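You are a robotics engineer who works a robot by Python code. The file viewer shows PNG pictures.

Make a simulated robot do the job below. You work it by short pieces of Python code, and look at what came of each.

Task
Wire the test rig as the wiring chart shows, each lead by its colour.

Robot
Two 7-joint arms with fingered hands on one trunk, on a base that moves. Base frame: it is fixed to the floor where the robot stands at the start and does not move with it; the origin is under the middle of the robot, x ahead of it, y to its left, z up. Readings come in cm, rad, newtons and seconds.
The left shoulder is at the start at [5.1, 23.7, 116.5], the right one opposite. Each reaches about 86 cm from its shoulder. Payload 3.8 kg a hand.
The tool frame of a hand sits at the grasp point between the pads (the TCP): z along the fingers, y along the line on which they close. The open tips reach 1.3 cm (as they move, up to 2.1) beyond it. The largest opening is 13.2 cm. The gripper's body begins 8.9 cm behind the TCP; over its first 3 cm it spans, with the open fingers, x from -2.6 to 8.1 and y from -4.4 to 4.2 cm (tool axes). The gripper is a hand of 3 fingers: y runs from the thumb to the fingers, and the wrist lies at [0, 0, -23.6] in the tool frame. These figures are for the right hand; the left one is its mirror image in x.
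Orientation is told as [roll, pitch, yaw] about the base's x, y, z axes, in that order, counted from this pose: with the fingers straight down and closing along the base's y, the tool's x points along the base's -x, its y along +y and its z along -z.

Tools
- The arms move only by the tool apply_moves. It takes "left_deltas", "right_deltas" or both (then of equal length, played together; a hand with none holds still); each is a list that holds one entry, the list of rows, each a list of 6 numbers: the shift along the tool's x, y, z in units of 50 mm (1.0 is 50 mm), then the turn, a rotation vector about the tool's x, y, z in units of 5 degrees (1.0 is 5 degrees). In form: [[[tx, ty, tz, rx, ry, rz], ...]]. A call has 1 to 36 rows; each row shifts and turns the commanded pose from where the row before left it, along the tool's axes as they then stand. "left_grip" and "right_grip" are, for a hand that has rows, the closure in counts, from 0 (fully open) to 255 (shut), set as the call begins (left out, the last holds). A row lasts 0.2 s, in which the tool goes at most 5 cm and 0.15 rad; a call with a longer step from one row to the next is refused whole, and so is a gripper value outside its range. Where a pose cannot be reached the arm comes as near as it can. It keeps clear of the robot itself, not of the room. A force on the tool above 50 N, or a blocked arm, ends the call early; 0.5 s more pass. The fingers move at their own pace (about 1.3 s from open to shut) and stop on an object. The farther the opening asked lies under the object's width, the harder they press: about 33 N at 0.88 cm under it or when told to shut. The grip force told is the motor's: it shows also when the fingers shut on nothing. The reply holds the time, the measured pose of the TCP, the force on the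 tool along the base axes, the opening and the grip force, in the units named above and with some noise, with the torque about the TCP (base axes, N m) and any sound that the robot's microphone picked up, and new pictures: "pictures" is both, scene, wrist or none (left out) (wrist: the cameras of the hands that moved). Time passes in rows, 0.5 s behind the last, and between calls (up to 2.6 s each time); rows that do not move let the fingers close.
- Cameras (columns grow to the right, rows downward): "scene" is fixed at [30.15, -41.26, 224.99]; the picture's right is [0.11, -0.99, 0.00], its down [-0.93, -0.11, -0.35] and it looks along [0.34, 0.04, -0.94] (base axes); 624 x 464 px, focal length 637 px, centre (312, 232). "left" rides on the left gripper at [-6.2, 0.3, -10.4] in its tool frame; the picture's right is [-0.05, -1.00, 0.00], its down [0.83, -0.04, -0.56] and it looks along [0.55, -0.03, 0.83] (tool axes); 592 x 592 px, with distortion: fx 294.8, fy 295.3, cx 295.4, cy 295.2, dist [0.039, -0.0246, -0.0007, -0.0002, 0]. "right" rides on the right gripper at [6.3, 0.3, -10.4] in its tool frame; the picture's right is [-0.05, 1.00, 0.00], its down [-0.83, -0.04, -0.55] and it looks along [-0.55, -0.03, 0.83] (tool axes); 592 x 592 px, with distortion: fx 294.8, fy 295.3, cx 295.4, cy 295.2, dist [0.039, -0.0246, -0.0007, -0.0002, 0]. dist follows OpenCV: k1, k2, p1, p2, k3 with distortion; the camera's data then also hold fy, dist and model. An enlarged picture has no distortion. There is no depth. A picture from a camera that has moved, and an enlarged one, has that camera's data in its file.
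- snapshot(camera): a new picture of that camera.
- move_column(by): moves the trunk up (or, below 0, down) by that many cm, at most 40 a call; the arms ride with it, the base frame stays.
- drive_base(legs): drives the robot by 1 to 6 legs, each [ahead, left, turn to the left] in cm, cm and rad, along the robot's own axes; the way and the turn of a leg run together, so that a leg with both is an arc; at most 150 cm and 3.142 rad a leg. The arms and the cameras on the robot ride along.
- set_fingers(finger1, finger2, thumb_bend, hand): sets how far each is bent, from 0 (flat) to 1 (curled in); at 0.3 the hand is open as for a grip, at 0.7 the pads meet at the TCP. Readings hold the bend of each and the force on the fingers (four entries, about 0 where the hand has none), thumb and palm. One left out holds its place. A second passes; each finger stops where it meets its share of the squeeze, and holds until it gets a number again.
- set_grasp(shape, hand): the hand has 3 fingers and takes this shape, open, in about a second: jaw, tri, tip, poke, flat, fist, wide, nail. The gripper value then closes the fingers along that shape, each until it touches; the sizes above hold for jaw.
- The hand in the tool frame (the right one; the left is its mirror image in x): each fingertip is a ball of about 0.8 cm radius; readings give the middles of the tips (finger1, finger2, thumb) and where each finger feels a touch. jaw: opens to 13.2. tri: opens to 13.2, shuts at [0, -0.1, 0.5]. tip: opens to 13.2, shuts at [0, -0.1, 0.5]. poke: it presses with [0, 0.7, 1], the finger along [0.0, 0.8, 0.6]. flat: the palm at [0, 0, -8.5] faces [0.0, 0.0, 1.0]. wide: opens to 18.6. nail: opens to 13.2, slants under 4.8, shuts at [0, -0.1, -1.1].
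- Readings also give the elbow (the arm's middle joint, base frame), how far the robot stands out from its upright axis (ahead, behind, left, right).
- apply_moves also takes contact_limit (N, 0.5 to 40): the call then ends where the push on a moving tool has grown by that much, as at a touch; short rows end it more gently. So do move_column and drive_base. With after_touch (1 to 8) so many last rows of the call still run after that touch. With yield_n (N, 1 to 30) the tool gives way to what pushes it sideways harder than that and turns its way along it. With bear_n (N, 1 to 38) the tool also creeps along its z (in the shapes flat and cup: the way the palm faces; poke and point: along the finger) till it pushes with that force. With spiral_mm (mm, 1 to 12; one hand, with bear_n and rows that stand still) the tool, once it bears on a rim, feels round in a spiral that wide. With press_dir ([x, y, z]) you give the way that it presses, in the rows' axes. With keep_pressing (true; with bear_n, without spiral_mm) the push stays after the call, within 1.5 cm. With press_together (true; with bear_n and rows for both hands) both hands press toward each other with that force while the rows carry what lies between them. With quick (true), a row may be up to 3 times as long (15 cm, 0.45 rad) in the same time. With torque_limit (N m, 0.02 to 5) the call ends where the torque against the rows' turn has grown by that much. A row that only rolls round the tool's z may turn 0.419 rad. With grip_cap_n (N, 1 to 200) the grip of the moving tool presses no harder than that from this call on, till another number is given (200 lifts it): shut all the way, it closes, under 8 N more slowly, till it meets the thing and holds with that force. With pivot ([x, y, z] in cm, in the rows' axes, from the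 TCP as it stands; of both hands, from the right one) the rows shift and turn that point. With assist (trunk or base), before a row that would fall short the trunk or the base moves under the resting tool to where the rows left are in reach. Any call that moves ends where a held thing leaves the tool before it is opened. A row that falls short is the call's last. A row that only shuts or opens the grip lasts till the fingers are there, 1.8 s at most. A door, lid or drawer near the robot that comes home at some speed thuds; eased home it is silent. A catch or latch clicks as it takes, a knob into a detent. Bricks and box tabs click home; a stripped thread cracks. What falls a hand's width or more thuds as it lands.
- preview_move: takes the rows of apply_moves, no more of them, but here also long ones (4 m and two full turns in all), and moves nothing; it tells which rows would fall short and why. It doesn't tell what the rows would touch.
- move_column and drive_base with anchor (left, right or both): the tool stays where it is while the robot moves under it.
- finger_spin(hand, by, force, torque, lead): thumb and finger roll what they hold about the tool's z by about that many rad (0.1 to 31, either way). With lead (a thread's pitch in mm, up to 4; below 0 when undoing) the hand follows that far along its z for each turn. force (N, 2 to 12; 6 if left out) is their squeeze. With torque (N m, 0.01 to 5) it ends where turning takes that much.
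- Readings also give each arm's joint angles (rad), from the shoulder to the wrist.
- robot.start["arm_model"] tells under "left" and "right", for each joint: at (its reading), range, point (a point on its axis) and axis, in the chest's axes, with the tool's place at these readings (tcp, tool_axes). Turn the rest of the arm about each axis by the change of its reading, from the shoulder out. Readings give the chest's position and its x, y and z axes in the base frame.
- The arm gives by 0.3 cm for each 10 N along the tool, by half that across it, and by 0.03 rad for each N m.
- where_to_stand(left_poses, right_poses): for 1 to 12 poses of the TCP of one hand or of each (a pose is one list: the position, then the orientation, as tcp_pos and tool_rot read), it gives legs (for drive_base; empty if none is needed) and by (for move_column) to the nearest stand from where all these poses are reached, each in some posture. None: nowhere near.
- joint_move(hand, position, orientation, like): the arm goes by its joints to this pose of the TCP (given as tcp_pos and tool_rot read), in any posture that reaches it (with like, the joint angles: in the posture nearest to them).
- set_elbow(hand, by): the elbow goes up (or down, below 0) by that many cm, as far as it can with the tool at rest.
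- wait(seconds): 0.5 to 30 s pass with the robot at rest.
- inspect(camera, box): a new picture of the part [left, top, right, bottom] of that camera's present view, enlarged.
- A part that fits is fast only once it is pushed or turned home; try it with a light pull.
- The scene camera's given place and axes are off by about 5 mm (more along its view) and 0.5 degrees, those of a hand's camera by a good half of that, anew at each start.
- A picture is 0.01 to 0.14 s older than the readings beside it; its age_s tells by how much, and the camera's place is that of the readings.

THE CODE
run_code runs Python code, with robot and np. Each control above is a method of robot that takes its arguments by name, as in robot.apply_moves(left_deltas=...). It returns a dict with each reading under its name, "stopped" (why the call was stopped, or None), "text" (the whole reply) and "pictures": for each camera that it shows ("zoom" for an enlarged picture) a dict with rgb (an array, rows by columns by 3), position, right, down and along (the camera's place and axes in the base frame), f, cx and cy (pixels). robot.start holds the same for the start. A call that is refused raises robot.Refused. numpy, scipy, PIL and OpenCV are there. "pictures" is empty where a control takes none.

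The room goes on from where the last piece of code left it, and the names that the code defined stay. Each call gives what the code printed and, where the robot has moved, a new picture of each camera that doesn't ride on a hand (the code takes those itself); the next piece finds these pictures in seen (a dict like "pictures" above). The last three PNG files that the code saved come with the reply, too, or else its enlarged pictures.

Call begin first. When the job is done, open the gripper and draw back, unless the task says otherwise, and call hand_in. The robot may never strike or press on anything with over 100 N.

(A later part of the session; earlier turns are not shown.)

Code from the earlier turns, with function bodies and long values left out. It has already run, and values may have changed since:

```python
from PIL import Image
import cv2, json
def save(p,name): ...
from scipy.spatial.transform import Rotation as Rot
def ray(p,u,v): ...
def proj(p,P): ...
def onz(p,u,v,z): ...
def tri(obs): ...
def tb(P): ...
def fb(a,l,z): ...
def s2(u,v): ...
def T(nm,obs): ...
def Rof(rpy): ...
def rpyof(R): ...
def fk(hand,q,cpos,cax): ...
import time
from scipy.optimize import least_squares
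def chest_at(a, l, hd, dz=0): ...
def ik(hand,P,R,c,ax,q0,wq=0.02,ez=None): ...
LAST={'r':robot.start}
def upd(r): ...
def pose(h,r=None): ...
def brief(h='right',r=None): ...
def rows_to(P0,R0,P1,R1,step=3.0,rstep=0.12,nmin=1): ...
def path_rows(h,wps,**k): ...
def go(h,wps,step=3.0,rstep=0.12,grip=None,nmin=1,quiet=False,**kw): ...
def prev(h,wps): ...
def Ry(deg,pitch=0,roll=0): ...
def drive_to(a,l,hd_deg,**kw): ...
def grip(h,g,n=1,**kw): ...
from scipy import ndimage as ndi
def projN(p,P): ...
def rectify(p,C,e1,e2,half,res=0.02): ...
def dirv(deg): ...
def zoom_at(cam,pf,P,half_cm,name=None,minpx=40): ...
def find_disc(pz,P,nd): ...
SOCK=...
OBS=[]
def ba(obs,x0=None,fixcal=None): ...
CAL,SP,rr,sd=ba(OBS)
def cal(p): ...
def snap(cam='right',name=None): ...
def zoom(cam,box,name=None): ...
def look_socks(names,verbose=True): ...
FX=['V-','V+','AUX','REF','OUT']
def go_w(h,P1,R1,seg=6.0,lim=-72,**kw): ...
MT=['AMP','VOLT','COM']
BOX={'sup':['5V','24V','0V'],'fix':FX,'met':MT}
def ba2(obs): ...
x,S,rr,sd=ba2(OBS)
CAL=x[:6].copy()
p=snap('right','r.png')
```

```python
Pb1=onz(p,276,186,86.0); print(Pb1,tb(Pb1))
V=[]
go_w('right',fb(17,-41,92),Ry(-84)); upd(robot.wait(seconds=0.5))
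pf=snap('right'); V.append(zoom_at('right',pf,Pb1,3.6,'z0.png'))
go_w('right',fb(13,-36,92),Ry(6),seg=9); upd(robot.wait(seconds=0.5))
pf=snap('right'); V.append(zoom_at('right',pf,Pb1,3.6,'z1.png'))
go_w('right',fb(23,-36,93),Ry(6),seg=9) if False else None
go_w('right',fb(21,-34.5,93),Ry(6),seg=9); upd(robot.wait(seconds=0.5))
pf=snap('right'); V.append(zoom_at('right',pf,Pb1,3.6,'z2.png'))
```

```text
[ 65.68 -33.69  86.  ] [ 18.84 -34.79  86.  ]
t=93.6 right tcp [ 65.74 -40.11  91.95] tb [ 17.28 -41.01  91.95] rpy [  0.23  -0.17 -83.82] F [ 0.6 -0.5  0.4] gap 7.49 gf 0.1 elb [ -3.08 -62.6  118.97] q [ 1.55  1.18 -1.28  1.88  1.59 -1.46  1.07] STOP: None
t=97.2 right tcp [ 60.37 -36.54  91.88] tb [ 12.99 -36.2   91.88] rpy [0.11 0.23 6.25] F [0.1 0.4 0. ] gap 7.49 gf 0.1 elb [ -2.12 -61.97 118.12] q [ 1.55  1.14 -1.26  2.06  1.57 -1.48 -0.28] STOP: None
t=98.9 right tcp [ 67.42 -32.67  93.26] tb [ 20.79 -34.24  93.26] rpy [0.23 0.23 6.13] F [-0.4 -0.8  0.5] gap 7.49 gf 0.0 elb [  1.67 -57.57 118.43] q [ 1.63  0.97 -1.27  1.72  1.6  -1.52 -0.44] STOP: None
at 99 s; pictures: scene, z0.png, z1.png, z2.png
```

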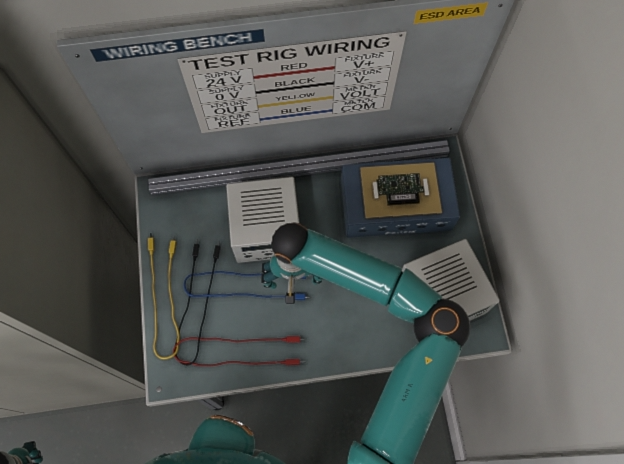

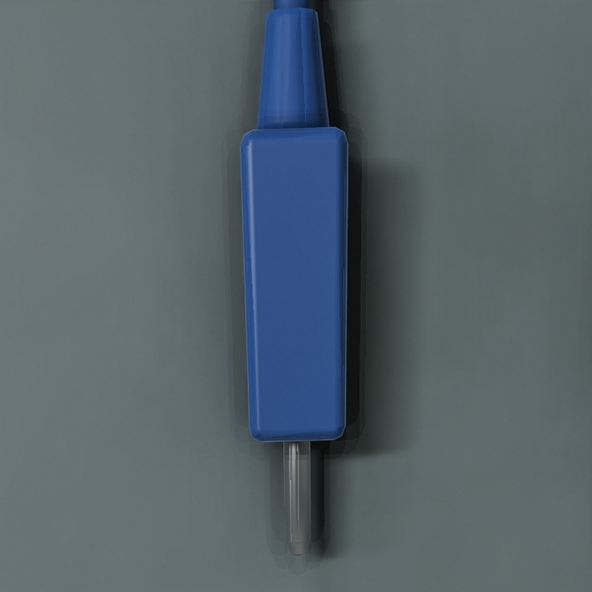

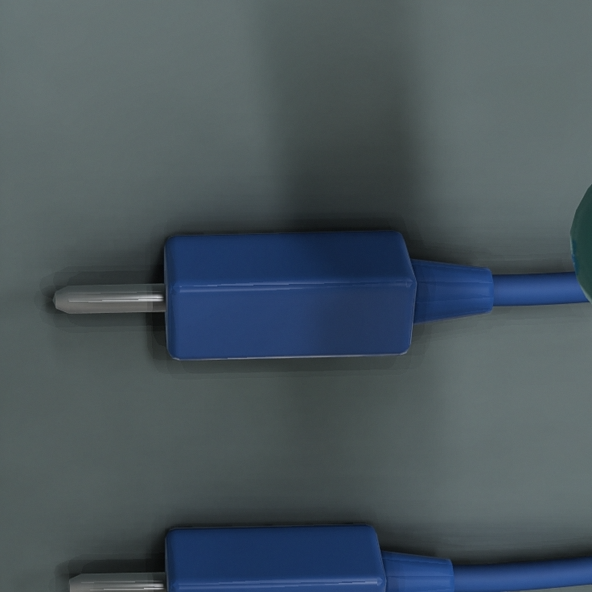

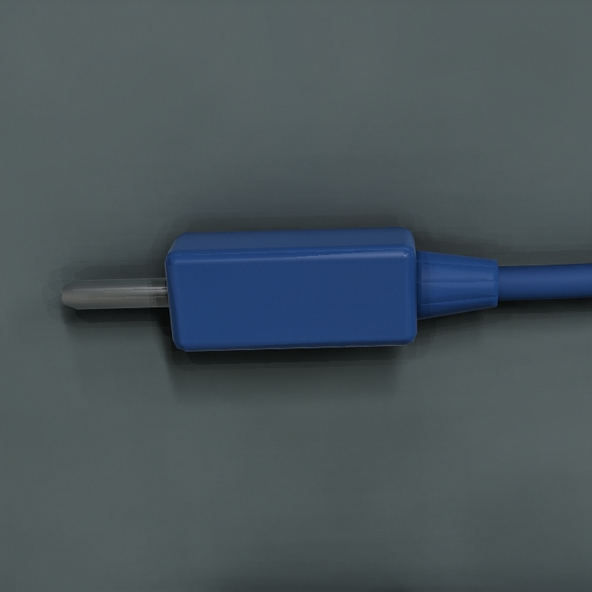

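```python
def cmask(rgb,col):
    f=ndi.gaussian_filter(np.asarray(rgb).astype(float),(0.8,0.8,0)); R,G,B_=f[...,0],f[...,1],f[...,2]; s=R+G+B_+15
    if col=='blue': return (B_-G)/s>0.085
    if col=='red': return (R-G)/s>0.12
    if col=='yellow': return ((R-B_)/s>0.12)&((R-G)/s<0.16)
    if col=='black': return ((G-R)/s<0.022)&(s<150)
def fmask(rgb):
    f=ndi.gaussian_filter(np.asarray(rgb).astype(float),(1,1,0)); R,G,B_=f[...,0],f[...,1],f[...,2]; s=R+G+B_+15
    return ((G-R)/s>0.11)&((B_-G)/s<0.04)
DIM=dict(L=3.0,W=1.2,H=1.2,r=0.1,Lc=1.0,r1=0.42,r2=0.28,Lp=1.4)
def sdf(X,D):
    q=np.abs(X)-(np.array([D['L'],D['W'],D['H']])/2-D['r'])
    b=np.linalg.norm(np.maximum(q,0),axis=-1)+np.minimum(q.max(-1),0)-D['r']
    t=(-X[...,0]-D['L']/2)/D['Lc']; rad=D['r1']+(D['r2']-D['r1'])*np.clip(t,0,1)
    c=np.maximum(np.hypot(X[...,1],X[...,2])-rad,np.maximum((t-1)*D['Lc'],(-t-0.3)*D['Lc']))
    return np.minimum(b,c)
def raydist(o,d,C,Rm,D):
    ol=(o-C)@Rm; dl=d@Rm; t0=-(dl@ol) if ol.ndim==1 else -(dl*ol).sum(-1)
    ts=np.linspace(-2.6,2.6,27); s=sdf(ol+(t0[:,None]+ts)[...,None]*dl[:,None],D); t1=t0+ts[s.argmin(1)]
    ts=np.linspace(-.2,.2,21); s=sdf(ol+(t1[:,None]+ts)[...,None]*dl[:,None],D); k=s.argmin(1)
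    return s.min(1), ol+(t1+ts[k])[:,None]*dl
def Rp(yaw,pitch=0,roll=0): return Rot.from_euler('xyz',[roll,pitch,yaw],degrees=True).as_matrix()
def contour_rays(p,col,nofing=True,stride=4):
    m=cmask(p['rgb'],col); m=ndi.binary_opening(ndi.binary_fill_holes(m),iterations=2)
    cs,_=cv2.findContours(m.astype(np.uint8),cv2.RETR_EXTERNAL,cv2.CHAIN_APPROX_NONE)
    c=np.concatenate([k[:,0] for k in cs if len(k)>40])[::stride]
    H,W=m.shape; ok=(c[:,0]>3)&(c[:,0]<W-4)&(c[:,1]>3)&(c[:,1]<H-4)
    if nofing:
        fm=ndi.binary_dilation(ndi.binary_opening(fmask(p['rgb']),iterations=4),iterations=8); ok&=~fm[c[:,1],c[:,0]]
    c=c[ok].astype(float)
    d=np.array(p['along'])+((c[:,0]-p['cx'])/p['f'])[:,None]*p['right']+((c[:,1]-p['cy'])/p['f'])[:,None]*p['down']
    return np.array(p['position']),d/np.linalg.norm(d,axis=1)[:,None],c
def fit_plug(views,col,x0,free=(0,1,3),dims=(),gates=(0.7,0.3,0.12,0.08),prior=None):
    x=np.array(list(x0)+[DIM[k] for k in dims],float); fr=list(free)+list(range(6,6+len(dims)))
    rays=[contour_rays(p,col) for p in views]
    def unpack(v):
        y=x.copy(); y[fr]=v; D=dict(DIM); D.update({k:y[6+i] for i,k in enumerate(dims)}); return y,y[:3],Rp(*y[3:6]),D
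    for g in gates:
        y,C,Rm,D=unpack(x[fr]); sel=[]
        for o,d,c in rays:
            s,Xl=raydist(o,d,C,Rm,D); sel.append((np.abs(s)<g)&(Xl[:,0]>-D['L']/2-D['Lc']*0.85))
        def res(v):
            y,C,Rm,D=unpack(v); r=[raydist(o,d[k],C,Rm,D)[0] for (o,d,c),k in zip(rays,sel)]
            if prior is not None: r.append((y[:6]-np.array(x0))*prior)
            return np.concatenate(r)
        sc=np.array([1,1,1,20,20,20]+[1]*len(dims))[fr]
        s=least_squares(lambda w:res(x[fr]+(w-1)*sc),np.ones(len(fr)),loss='soft_l1',f_scale=g/4,diff_step=2e-3,max_nfev=25); x[fr]=x[fr]+(s.x-1)*sc
    return x,np.sqrt(np.mean(s.fun**2)),[int(k.sum()) for k in sel],[c[k] for (o,d,c),k in zip(rays,sel)]
def draw_plug(p,x,name,pts=None,extra=()):
    im=np.ascontiguousarray(p['rgb']).copy(); C=np.array(x[:3]); Rm=Rp(*x[3:6]); h=np.array([DIM['L'],DIM['W'],DIM['H']])/2
    cs=[np.array([i,j,k])*h for i in(-1,1) for j in(-1,1) for k in(-1,1)]
    def P2(X): return tuple(int(round(v)) for v in projN(p,C+Rm@X))
    for i in range(8):
        for j in range(i):
            if (cs[i]!=cs[j]).sum()==1: cv2.line(im,P2(cs[i]),P2(cs[j]),(255,255,255),1)
    cv2.line(im,P2(np.array([h[0],0,0])),P2(np.array([h[0]+DIM['Lp'],0,0])),(0,255,0),1)
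    if pts is not None:
        for u,v in pts: cv2.circle(im,(int(u),int(v)),1,(255,0,255),-1)
    for E in extra: cv2.drawMarker(im,tuple(int(round(v)) for v in projN(p,E)),(255,255,0),cv2.MARKER_CROSS,14,1)
    if name: Image.fromarray(im).save(name)
    return im
tip,e=tri([(V[0],299,557),(V[1],54,299),(V[2],61,296)]); print('tip',tip,e)
t0=time.time()
x,rms,n,pts=fit_plug(V,'blue',list(tip-2.9*dirv(-84))+[-84,0,0],free=(0,1,2,3,4,5),dims=('L','W','H','r1','r2'))
np.set_printoptions(precision=3);print(x,rms,n,time.time()-t0, 'tip local',Rp(*x[3:6]).T@(tip-x[:3]));np.set_printoptions(precision=2)
for i in range(3): draw_plug(V[i],x,f'z{i}.png',pts[i])
```

```text
tip [ 65.92 -36.6   85.89] [0.01 0.06 0.05]
[ 65.64  -33.717  85.99  -85.511  -0.841  -2.045   2.941   1.155   1.081   0.407   0.272] 0.024392384610710964 [220, 175, 187] 7.123644113540649 tip local [ 2.896  0.058 -0.141]
at 99 s; pictures: z0.png, z1.png, z2.png
```

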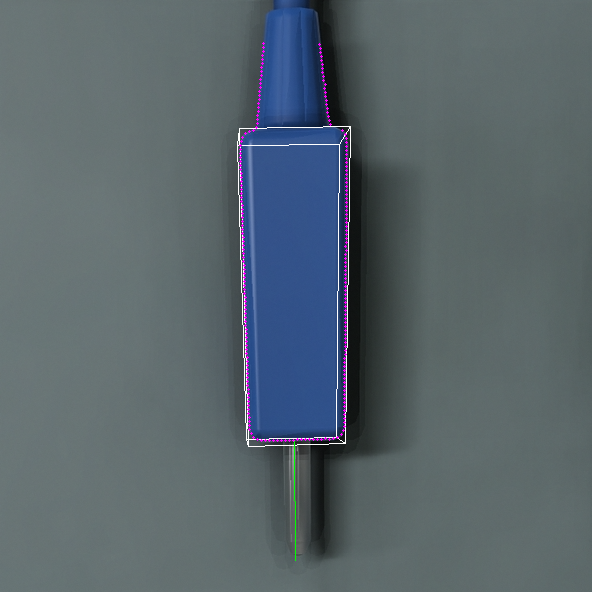

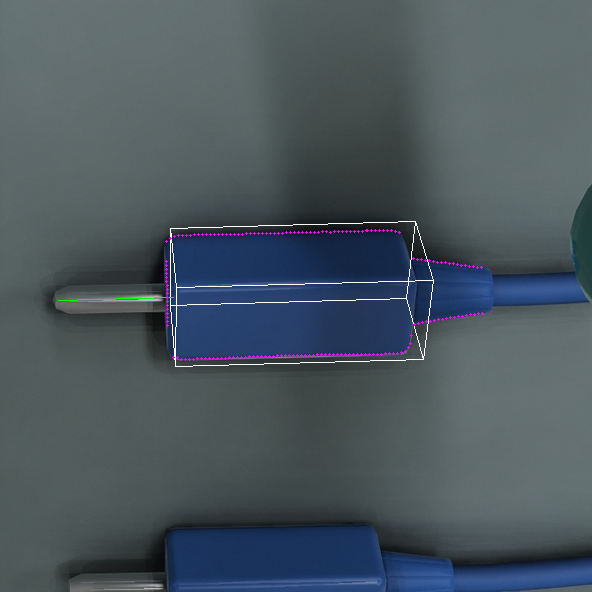

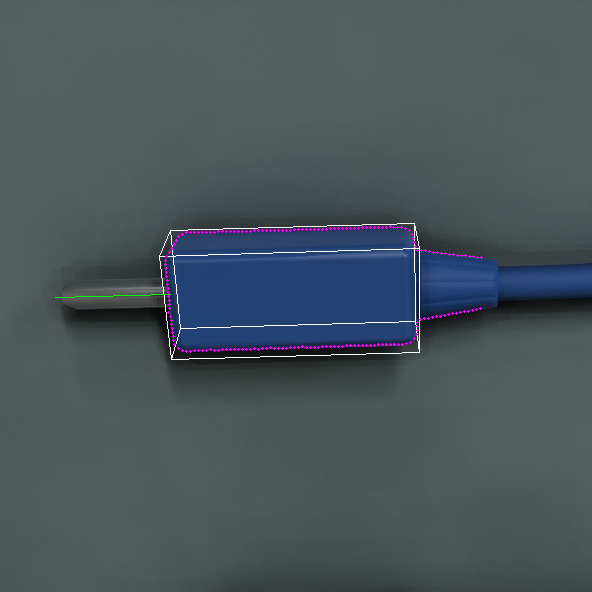

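```python
ZP=85.93
def avg_pose(h='right',n=4):
    Ps=[];Rs=[]
    for i in range(n):
        r=upd(robot.wait(seconds=0.5)); P,R=pose(h,r); Ps.append(P); Rs.append(R)
    return np.mean(Ps,0),Rot.from_matrix(np.array(Rs)).mean().as_matrix(),np.array(Ps),np.array([rpyof(R) for R in Rs])
b1=x[:6].copy()
go('right',[(fb(19,-35,93),Ry(-40))],grip=190)
go('right',[(np.array([b1[0],b1[1],90.0]),Ry(-85,-4,2))])
tr=[]
for i in range(8):
    r=upd(robot.wait(seconds=0.5)); pf=snap('right'); P,R=pose('right')
    pz=zoom('right',[240,190,340,290]); m=cmask(pz['rgb'],'blue'); yy,xx=np.nonzero(m[150:]); 
    M=pf['raw'][1]
    np.set_printoptions(precision=3)
    print(P,np.degrees(r['right_tool_rot']),'cam in tool',R.T@(pf['raw'][0]-P),(R.T@M)[:,2],'px',round(xx.mean(),1),round(yy.mean(),1))
    np.set_printoptions(precision=2)
save(pz,'z0.png'); save(pf,'r.png')
```

```text
t=101.2 right tcp [ 65.78 -33.89  92.96] tb [ 18.89 -35.01  92.96] rpy [ -0.11  -0.52 -40.34] F [-1.   0.2  0.4] gap 3.33 gf 0.1 elb [  0.98 -58.8  118.4 ] q [ 1.61  1.01 -1.28  1.81  1.59 -1.51  0.41] STOP: None
t=103.1 right tcp [ 65.82 -33.76  90.1 ] tb [ 18.96 -34.89  90.1 ] rpy [  2.06  -3.84 -84.68] F [-0.4 -0.1  1.1] gap 3.36 gf 0.1 elb [  1.76 -57.63 117.28] q [ 1.59  0.96 -1.32  1.82  1.49 -1.5   1.24] STOP: None
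[ 65.81 -33.75  90.14] [  2.063  -3.724 -84.683] cam in tool [  6.344   0.294 -10.42 ] [-0.555 -0.028  0.832] px 285.0 140.6
[ 65.81 -33.75  90.13] [  2.063  -3.724 -84.683] cam in tool [  6.355   0.285 -10.411] [-0.555 -0.028  0.832] px 286.0 141.6
[ 65.8  -33.74  90.13] [  2.063  -3.724 -84.683] cam in tool [  6.344   0.294 -10.42 ] [-0.555 -0.028  0.832] px 286.3 141.8
[ 65.81 -33.75  90.13] [  2.063  -3.724 -84.683] cam in tool [  6.355   0.285 -10.421] [-0.555 -0.028  0.832] px 286.0 141.6
[ 65.81 -33.75  90.13] [  2.063  -3.724 -84.683] cam in tool [  6.355   0.285 -10.421] [-0.555 -0.028  0.832] px 285.8 141.5
[ 65.81 -33.75  90.13] [  2.063  -3.724 -84.683] cam in tool [  6.355   0.285 -10.421] [-0.555 -0.028  0.832] px 285.7 141.4
[ 65.81 -33.75  90.13] [  2.063  -3.724 -84.683] cam in tool [  6.355   0.285 -10.421] [-0.555 -0.028  0.832] px 285.8 141.4
[ 65.81 -33.75  90.13] [  2.063  -3.724 -84.683] cam in tool [  6.355   0.285 -10.421] [-0.555 -0.028  0.832] px 285.8 141.6
at 107 s; pictures: scene, z0.png, r.png
```

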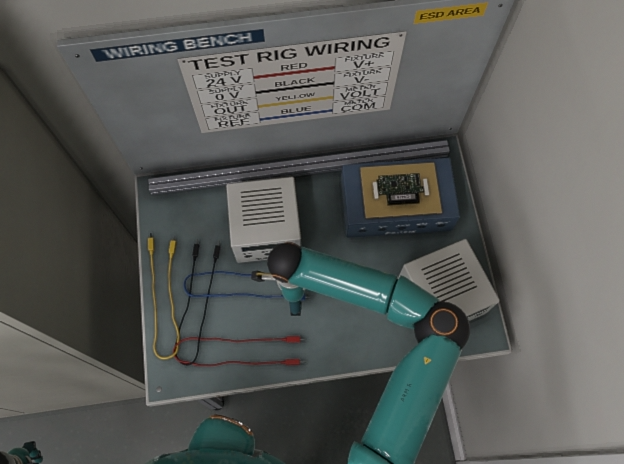

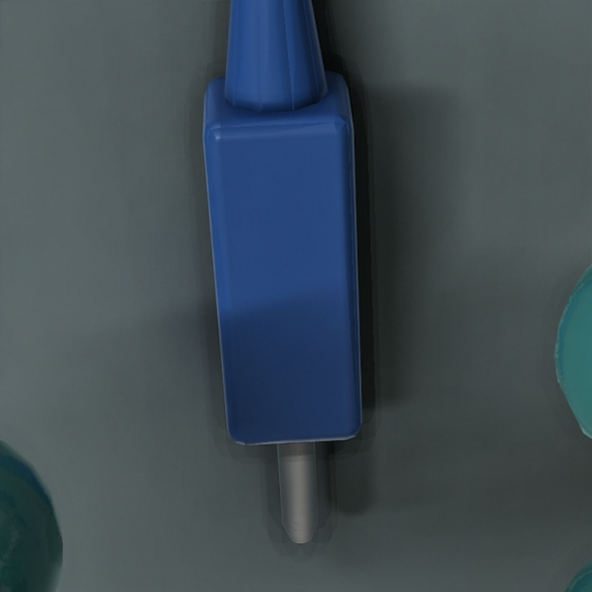

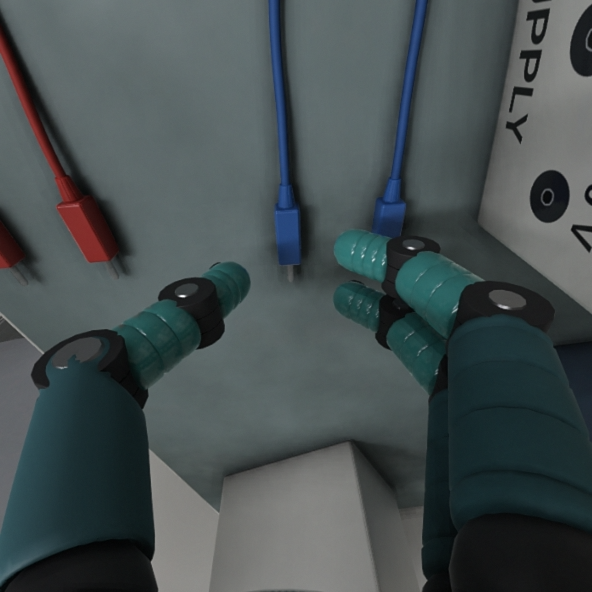

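```python
DIM.update(L=2.97,W=1.17,H=1.17,r1=0.41,r2=0.27,Lp=1.42)
def see_plug(col,x0,name=None,free=(0,1,3),**k):
    pf=snap('right'); pz=zoom_at('right',pf,x0[:3],3.3)
    x,rms,n,pts=fit_plug([pz],col,list(x0),free=free,**k)
    draw_plug(pz,x,name,pts[0]); print('plug',x,'tb',tb(x[:3]),'rms',round(rms,3),n)
    return x,pz
def grasp_pose(x,back=0.35,z=87.2,pitch=-4,roll=2):
    R=Ry(x[3],pitch,roll); mid=np.array([x[0],x[1],z-0.45])-back*dirv(x[3])
    return mid-0.45*R[:,2],R
b1,pz=see_plug('blue',[b1[0],b1[1],ZP,-85,0,0],'z0.png')
P,R=grasp_pose(b1,z=87.4)
go('right',[(P,R)],grip=203,step=1.0)
r=go('right',[(pose('right')[0]-[0,0,1.2],None)],step=0.1,contact_limit=2.0)
print(r['text'])
b1b,pz=see_plug('blue',b1,'z1.png')
P,R=pose('right'); print('in tool',R.T@(b1b[:3]-P))
```

```text
plug [ 65.67 -33.59  85.93 -85.17   0.     0.  ] tb [ 18.86 -34.69  85.93] rms 0.014 [200]
t=108.2 right tcp [ 65.61 -33.16  87.25] tb [ 18.91 -34.26  87.25] rpy [  2.06  -4.18 -85.14] F [ 0.4  0.9 -0.5] gap 2.71 gf 0.1 elb [  2.18 -57.25 115.22] q [ 1.55  0.92 -1.35  1.8   1.44 -1.48  1.27] STOP: None
t=110.7 right tcp [ 65.65 -33.17  86.6 ] tb [ 18.95 -34.28  86.6 ] rpy [  2.06  -4.18 -85.14] F [ 0.1 -0.1  1.3] gap 2.71 gf 0.1 elb [  1.96 -57.24 114.91] q [ 1.54  0.92 -1.35  1.79  1.43 -1.47  1.27] STOP: stopped in row 10 (right hand): the force on the tool changed by as much as was asked; the commanded pose now lies on the row's line, as far along as the tool got
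t: 110.7
left_tcp_pos: [22.87, 20.13, 72.04]
left_tool_rot: [-0.001, 0.001, 1.887]
left_wrist_force: [-0.6, -0.4, -0.5]
left_torque: [0.01, 0.03, -0.02]
left_finger_gap: 2.88
left_grasp_force: 0.0
left_shape: jaw
left_bend: [0.62, 0.62, 0.61]
left_finger forces: [0.0, 0.0, 0.1, 0.0, 0.0, 0.0]
left_fingertips: [[-1.2, 2.17, 0.43], [1.24, 2.28, 0.46], [-0.07, -2.31, 0.38]]
left_joint angles: [0.646, 1.874, -1.707, 2.349, -2.627, 0.532, 1.445]
left_elbow: [16.04, 30.8, 122.44]
right_tcp_pos: [65.65, -33.17, 86.6]
right_tool_rot: [0.036, -0.073, -1.486]
right_wrist_force: [0.1, -0.1, 1.3]
right_torque: [0.03, 0.01, -0.02]
right_finger_gap: 2.71
right_grasp_force: 0.1
right_shape: jaw
right_bend: [0.62, 0.62, 0.61]
right_finger forces: [0.1, 0.0, 0.0, 0.0, 0.4, 0.1]
right_fingertips: [[1.18, 2.11, 0.59], [-1.27, 2.17, 0.61], [-0.01, -2.28, 0.44]]
right_touch: [-, -, [0.48, -2.53, 1.4]]
right_joint angles: [1.541, 0.916, -1.351, 1.791, 1.429, -1.468, 1.267]
right_elbow: [55.02, -59.68, 114.91]
right joints allow a turn about the tool's z of: [1.745, -4.189]
trunk travel left (down, up): [-45.7, 2.4]
robot x, y, heading: [17.1, -24.33, 0.138]
stands out: [52.9, 28.0, 62.7, 45.9]
chest position: [17.54, -25.0, 116.23]
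chest axes: [[0.9635, 0.1331, -0.2322], [-0.1368, 0.9906, 0.0], [0.23, 0.0318, 0.9727]]
stopped in row 10 (right hand): the force on the tool changed by as much as was asked; the commanded pose now lies on the row's line, as far along as the tool got
plug [ 65.65 -33.53  85.93 -85.45   0.     0.  ] tb [ 18.85 -34.63  85.93] rms 0.016 [185]
in tool [-0.31 -0.06  0.69]
at 111 s; pictures: scene, z0.png, z1.png
```

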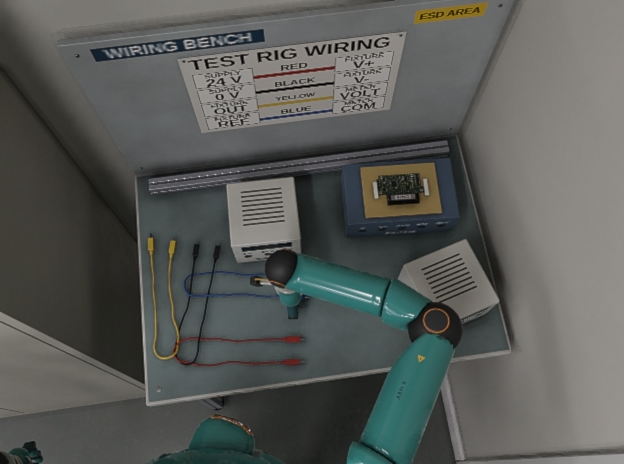

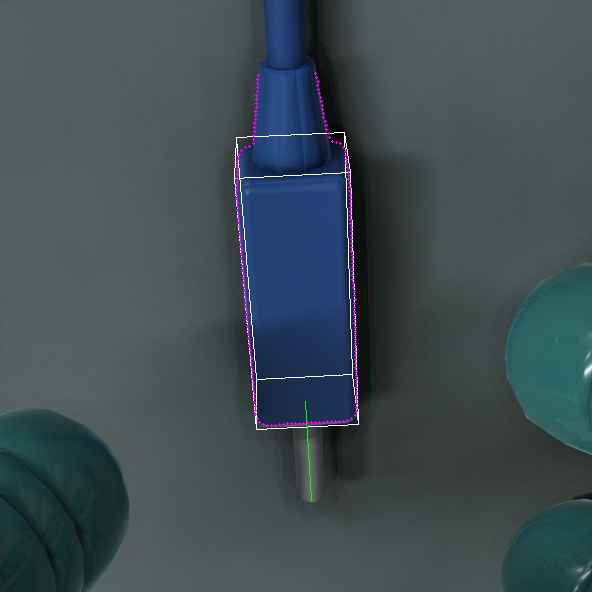

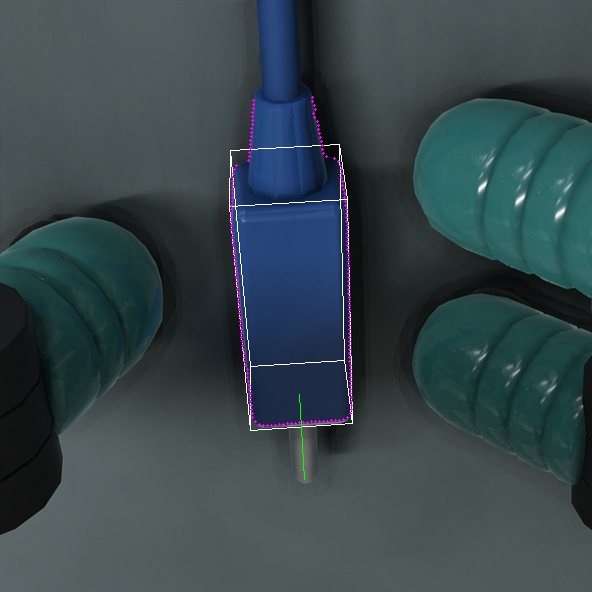

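```python
def shift(h,d,**k):
    P,R=pose(h); return go(h,[(P+np.array(d,float),None)],**k)
shift('right',[0,0,0.06],quiet=True)
r=grip('right',255,n=1,grip_cap_n=20); print(r.get('right_touch'),r['right_wrist_force'])
b1c,pz=see_plug('blue',b1b,'z0.png')
r=shift('right',[0,0,3.4],step=0.8); print(r['right_finger forces'],r['right_fingertips'],r.get('right_touch'))
P,R=pose('right')
b1d,pz=see_plug('blue',b1c+np.array([0,0,3.4,0,0,0]),'z1.png',free=(0,1,2,3,4,5),prior=np.array([.2,.2,.5,.005,.02,.02]))
print('in tool',R.T@(b1d[:3]-P))
```

```text
grip 255 gap 0.62 gf 17.9 tips [[1.28, 1.26, 0.51], [-1.27, 1.16, 0.52], [-0.02, -1.14, 0.45]] bend [0.68, 0.68, 0.68] ff [10.1, 9.7, 0.1, 0.0, 19.9, 0.1] None
[[0.99, 0.65, 0.53], [-1.09, 0.72, 0.47], [0.0, -0.46, 0.41]] [0.5, 0.1, -0.1]
plug [ 65.65 -33.63  85.93 -86.67   0.     0.  ] tb [ 18.83 -34.72  85.93] rms 0.015 [100]
t=114.1 right tcp [ 65.57 -33.18  89.95] tb [ 18.87 -34.27  89.95] rpy [  2.06  -4.18 -85.14] F [ 1.  -0.1 -0.5] gap 0.63 gf 13.7 elb [  1.98 -57.43 116.96] q [ 1.58  0.94 -1.31  1.81  1.48 -1.52  1.27] STOP: None
[7.3, 7.9, 0.2, 0.0, 15.1, 0.0] [[1.28, 1.26, 0.51], [-1.25, 1.23, 0.5], [-0.02, -1.14, 0.45]] [[1.02, 0.73, 0.48], [-1.14, 0.62, 0.51], [0.0, -0.45, 0.43]]
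plug [ 65.61 -33.83  89.07 -87.19   1.67  -0.52] tb [ 18.74 -34.91  89.07] rms 0.016 [103]
in tool [-0.59 -0.05  0.93]
at 114 s; pictures: scene, z0.png, z1.png
```

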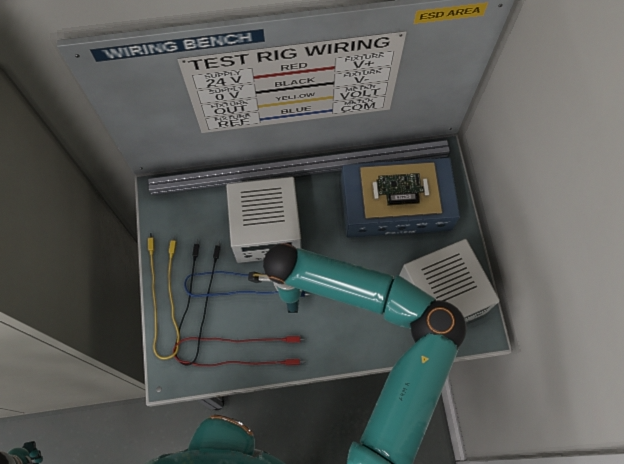

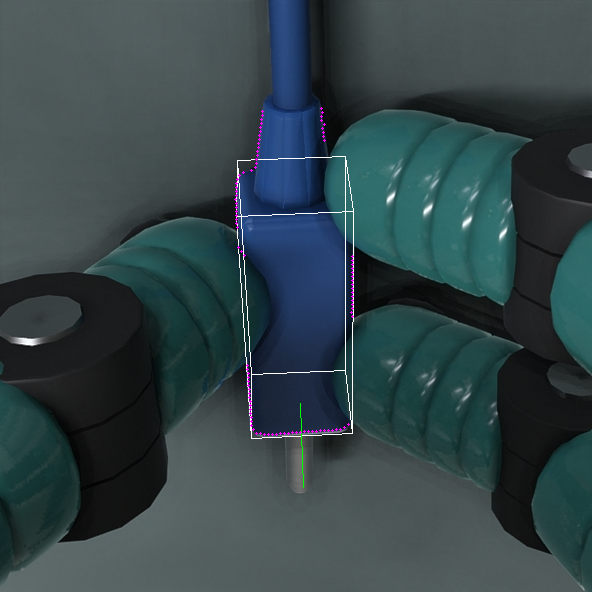

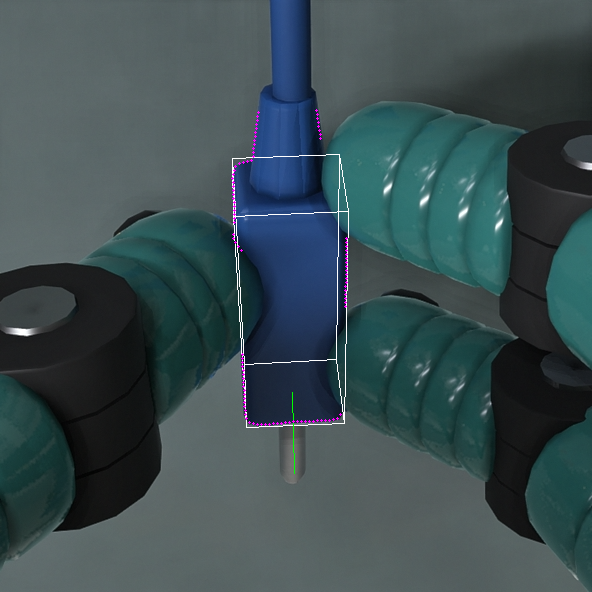

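```python
def inhand(x,P,R):
    return dict(c=R.T@(np.array(x[:3])-P),R=R.T@Rp(*x[3:6]))
def plug_now(H):
    P,R=pose('right'); Rm=R@H['R']; return np.concatenate([P+R@H['c'],Rot.from_matrix(Rm).as_euler('xyz',degrees=True)[::-1]])
P,R=pose('right')
xx=b1c.copy(); xx[2]=P[2]-(86.66-ZP)
xx,pz=see_plug('blue',xx); HB=inhand(xx,P,R); print(HB['c'])
def tile(ims,name,cols=2,scale=1.0):
    ims=[np.asarray(i['rgb'] if isinstance(i,dict) else i) for i in ims]
    while len(ims)%cols: ims.append(np.zeros_like(ims[0]))
    im=np.vstack([np.hstack(ims[i:i+cols]) for i in range(0,len(ims),cols)])
    if scale!=1: im=cv2.resize(im,None,fx=scale,fy=scale,interpolation=cv2.INTER_AREA)
    Image.fromarray(im).save(name)
LB=[135,215,365,390]
ims=[]
for a,l,z in [(17,-35,102),(15,-40,106),(13,-46,108),(11,-52,108)]:
    if not go_w('right',fb(a,l,z),Ry(-85,-4,2),step=1.2,seg=15): break
    ims.append(zoom('scene',LB))
tile(ims,'t.png')
```

```text
plug [ 65.61 -33.68  89.22 -87.06   0.     0.  ] tb [ 18.78 -34.76  89.22] rms 0.018 [111]
[-0.44 -0.03  0.76]
t=116.6 right tcp [ 64.14 -34.42 102.08] tb [ 17.17 -35.1  102.08] rpy [  2.06  -4.18 -85.14] F [ 0.5 -0.7 -0.2] gap 0.63 gf 13.7 elb [  0.6  -58.46 123.06] q [ 1.76  1.05 -1.19  1.87  1.7  -1.7   1.27] STOP: None
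t=118.4 right tcp [ 63.17 -39.72 105.81] tb [ 14.89 -39.99 105.81] rpy [  1.66  -3.67 -85.03] F [-0.6 -0.9 -0.4] gap 0.63 gf 13.9 elb [ -3.5  -61.59 124.59] q [ 1.76  1.22 -1.13  1.93  1.78 -1.75  1.19] STOP: None
t=120.2 right tcp [ 62.75 -45.92 108.29] tb [ 12.92 -45.88 108.29] rpy [  2.18  -4.07 -85.14] F [-0.5  0.  -0.7] gap 0.63 gf 14.2 elb [ -7.94 -65.08 125.38] q [ 1.74  1.39 -1.07  1.96  1.83 -1.79  1.06] STOP: None
t=121.9 right tcp [ 62.59 -52.43 107.73] tb [ 11.12 -52.14 107.73] rpy [  2.18  -4.07 -85.14] F [-0.8  1.4 -0.7] gap 0.63 gf 13.7 elb [-13.28 -67.3  126.04] q [ 1.66  1.57 -1.07  1.98  1.82 -1.75  0.88] STOP: None
at 122 s; pictures: scene, t.png
```

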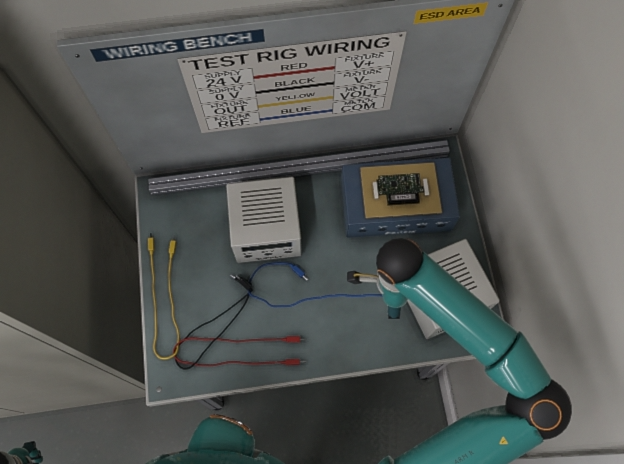

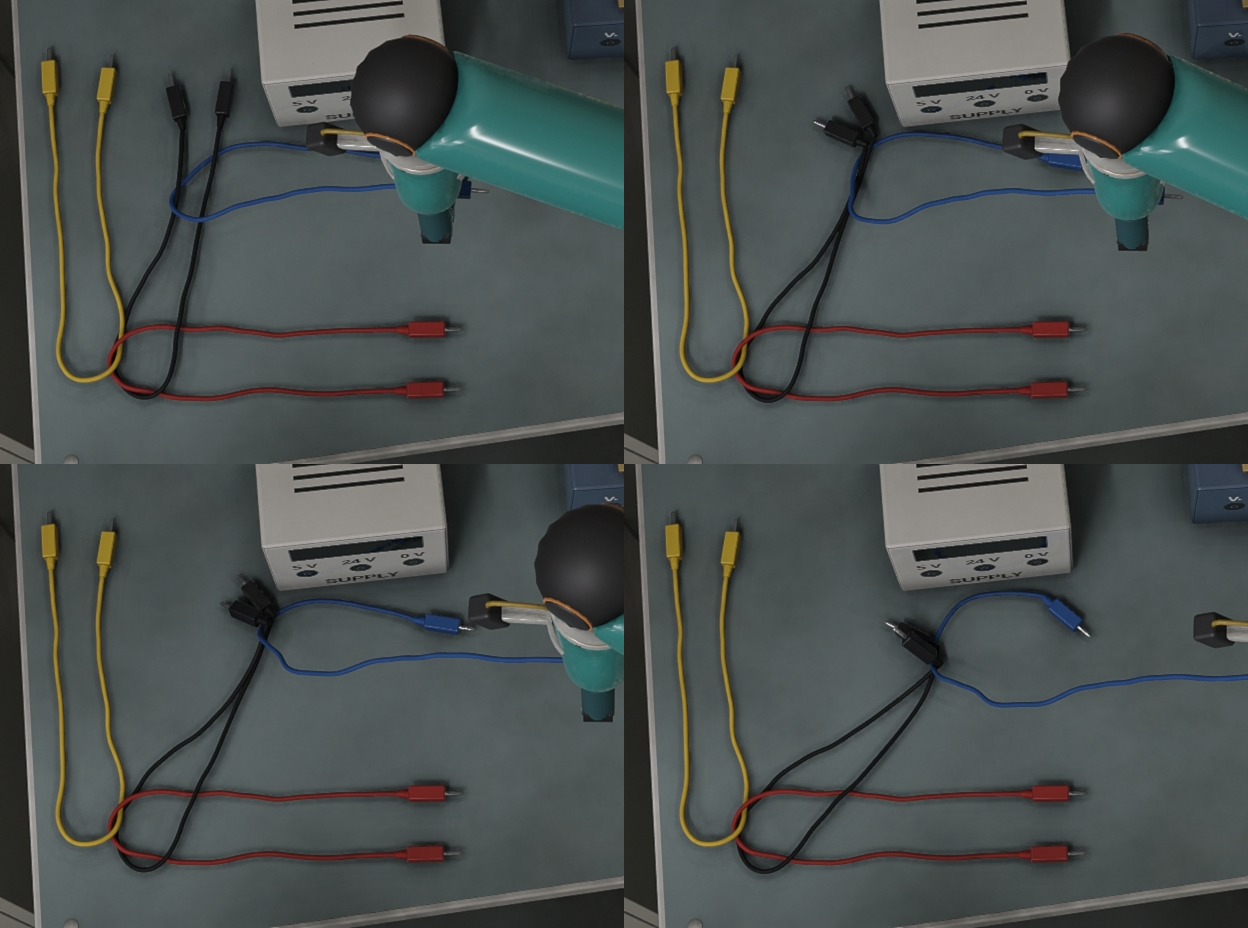

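```python
zoom('scene',[215,245,320,325],'z0.png'); p=snap('right','r.png')
```

```text
at 123 s; pictures: z0.png, r.png
```

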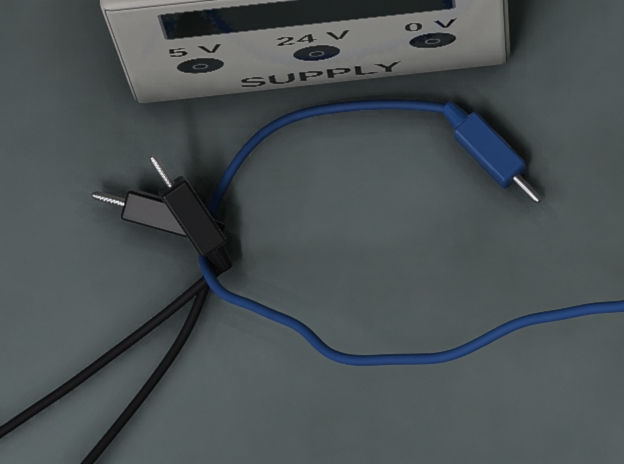

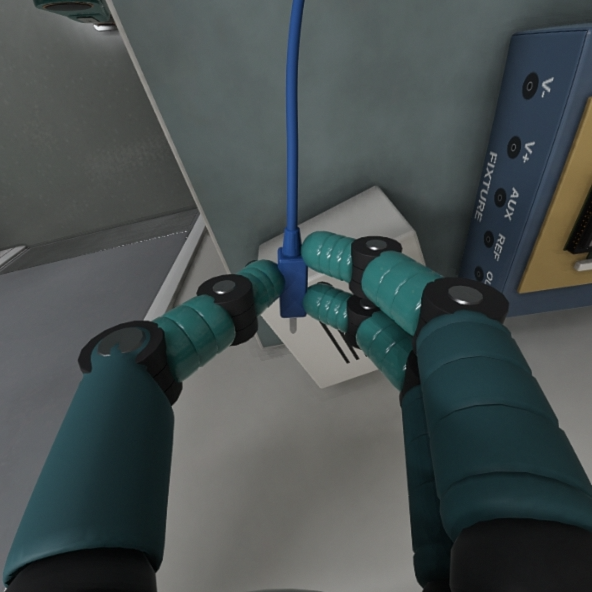

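```python
wps=[(fb(14,-44,116),Ry(-85,-4,18)),(fb(18,-33,122),Ry(-85,-4,32)),(fb(24,-21,124),Ry(-85,-4,42)),(fb(29,-13,123),Ry(-85,-4,48))]
r=prev('right',wps)
ims=[]
if 'short' not in r['text']:
    for P,R in wps:
        if not go_w('right',P,R,step=1.5,seg=20): break
        ims.append(zoom('scene',[190,225,330,330]))
    tile(ims,'t.png')
```

```text
every row is in reach
right fingertips at the last pose, as now bent (base frame): [[70.8, -8.6, 123.5], [71.0, -11.0, 123.6], [69.2, -10.0, 121.9]]
t=124.7 right tcp [ 62.98 -43.83 115.98] tb [ 13.67 -43.91 115.98] rpy [ 17.93  -4.07 -84.51] F [-0.8  0.3 -0.2] gap 0.55 gf 14.6 elb [ -8.19 -64.54 127.96] q [ 1.91  1.41 -0.95  2.05  1.77 -1.84  1.15] STOP: None
t=127.0 right tcp [ 64.64 -32.06 121.98] tb [ 18.25 -32.95 121.98] rpy [ 31.97  -4.01 -85.2 ] F [ 0.2  0.1 -0.7] gap 0.55 gf 14.4 elb [ -2.26 -56.73 133.32] q [ 2.18  1.11 -1.11  1.97  1.62 -1.8   1.36] STOP: None
t=129.6 right tcp [ 66.98 -18.8  124.43] tb [ 23.87 -20.71 124.43] rpy [ 42.28  -3.84 -85.08] F [-1.   0.1  0. ] gap 0.55 gf 14.1 elb [  2.02 -45.66 135.8 ] q [ 2.33  0.75 -1.23  1.71  1.42 -1.75  1.45] STOP: None
t=131.7 right tcp [ 70.21 -10.24 122.72] tb [ 29.16 -13.25 122.72] rpy [ 47.5   -4.18 -85.03] F [-0.5 -0.2  0.2] gap 0.54 gf 13.5 elb [  4.09 -37.77 133.86] q [ 2.33  0.49 -1.3   1.45  1.25 -1.67  1.43] STOP: None
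at 132 s; pictures: scene, t.png
```

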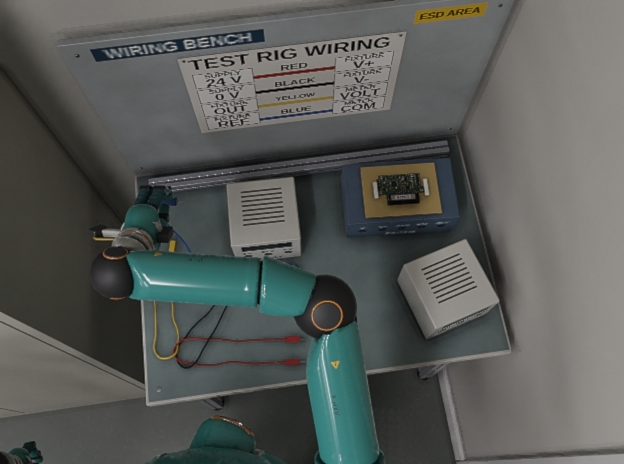

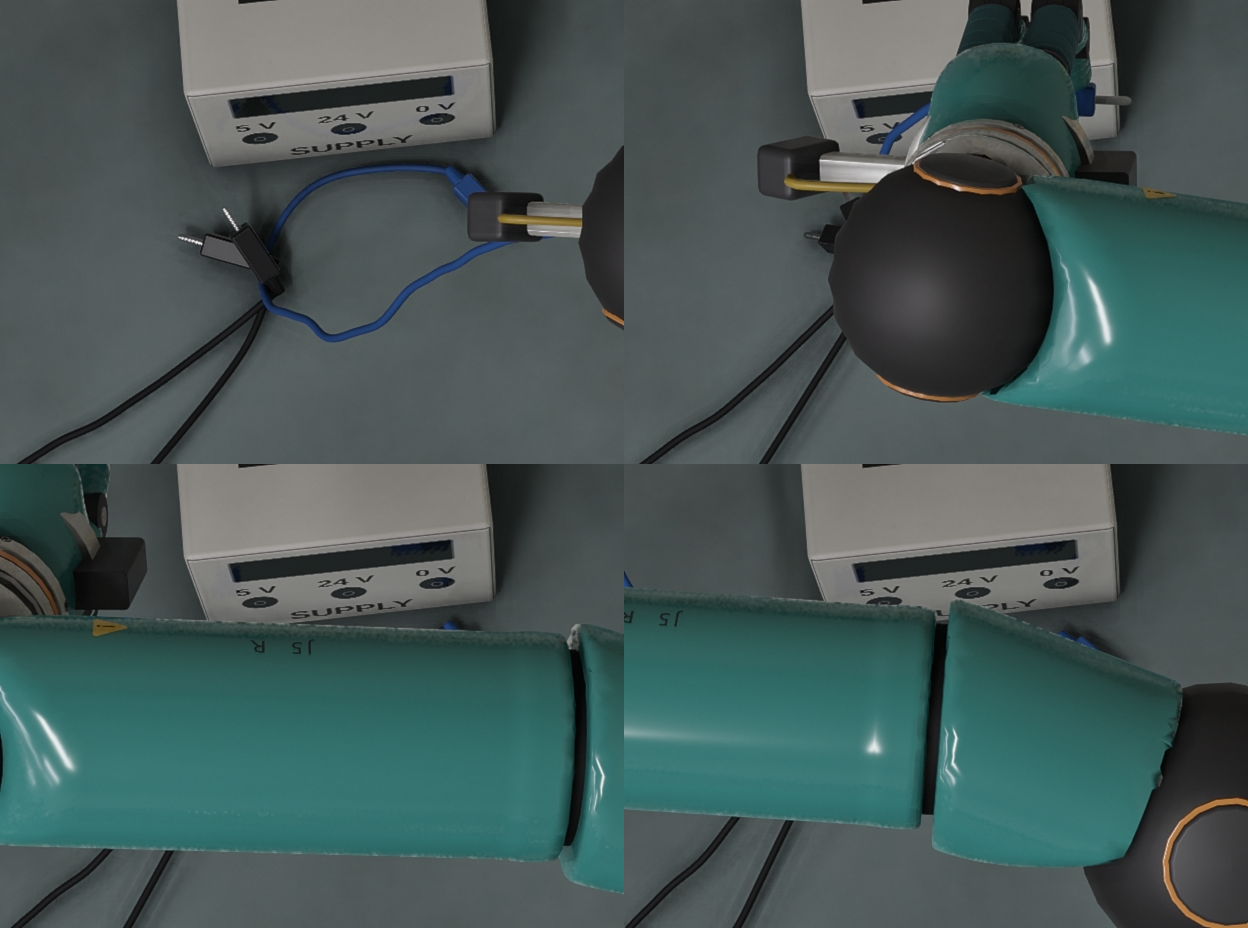

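```python
p=snap('right','r.png'); uv=proj(p,fb(21,-26,86)); print(uv)
zoom_at('right',p,fb(21,-27,86),14,'z0.png');
```

```text
[ 35.97 285.19]
at 133 s; pictures: r.png, z0.png
```

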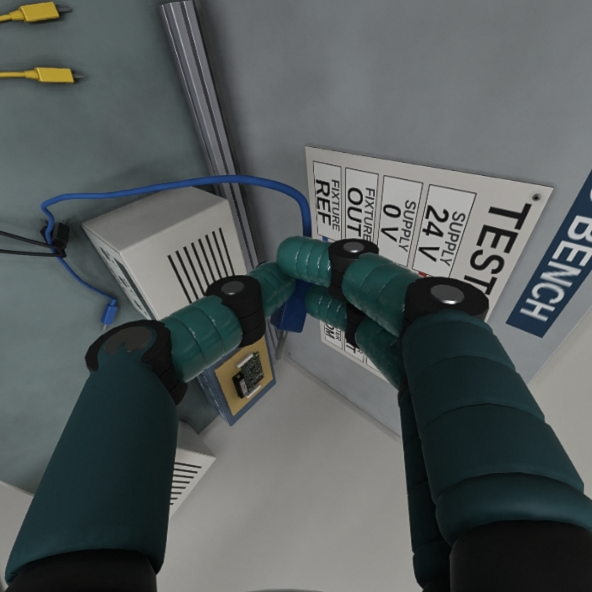

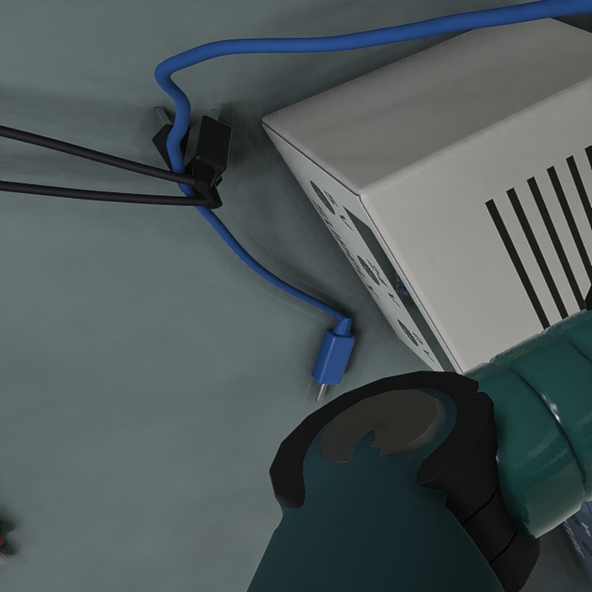

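```python
ims=[]
for a,l,z in [(29,-13,127),(29,-13,131),(28,-14,135),(27,-15,139)]:
    if not go_w('right',fb(a,l,z),Ry(-85,-4,46),step=1.0,seg=20): break
    p=snap('right'); uv=proj(p,fb(21,-26,86)); u=max(uv[0],70)
    ims.append(zoom('right',[u-70,uv[1]-80,u+70,uv[1]+60]))
tile(ims,'t.png')
```

```text
t=134.6 right tcp [ 69.95 -10.09 126.9 ] tb [ 28.94 -13.03 126.9 ] rpy [ 46.12  -3.95 -84.91] F [-0.5 -0.3 -0.3] gap 0.26 gf 17.3 elb [  2.91 -36.86 136.26] q [ 2.38  0.47 -1.27  1.32  1.31 -1.7   1.33] STOP: None
t=136.1 right tcp [ 70.03 -10.06 131.16] tb [ 29.03 -13.03 131.16] rpy [ 46.12  -3.95 -84.91] F [ 0.4  0.  -0.5] gap 0.2 gf 19.2 elb [  1.87 -35.02 137.29] q [ 2.44  0.45 -1.24  1.18  1.32 -1.73  1.22] STOP: None
t=137.8 right tcp [ 69.24 -11.29 134.79] tb [ 27.95 -14.02 134.79] rpy [ 46.12  -4.13 -84.91] F [-0.5  0.5  0.1] gap 0.22 gf 20.1 elb [  0.82 -35.3  139.09] q [ 2.49  0.46 -1.21  1.13  1.34 -1.77  1.16] STOP: None
t=139.6 right tcp [ 68.36 -12.4  138.96] tb [ 26.82 -14.87 138.96] rpy [ 45.84  -4.13 -85.03] F [ 0.2  0.1 -0.2] gap 0.23 gf 20.3 elb [ -0.99 -34.45 140.82] q [ 2.56  0.45 -1.2   1.    1.38 -1.8   1.06] STOP: None
at 140 s; pictures: scene, t.png
```

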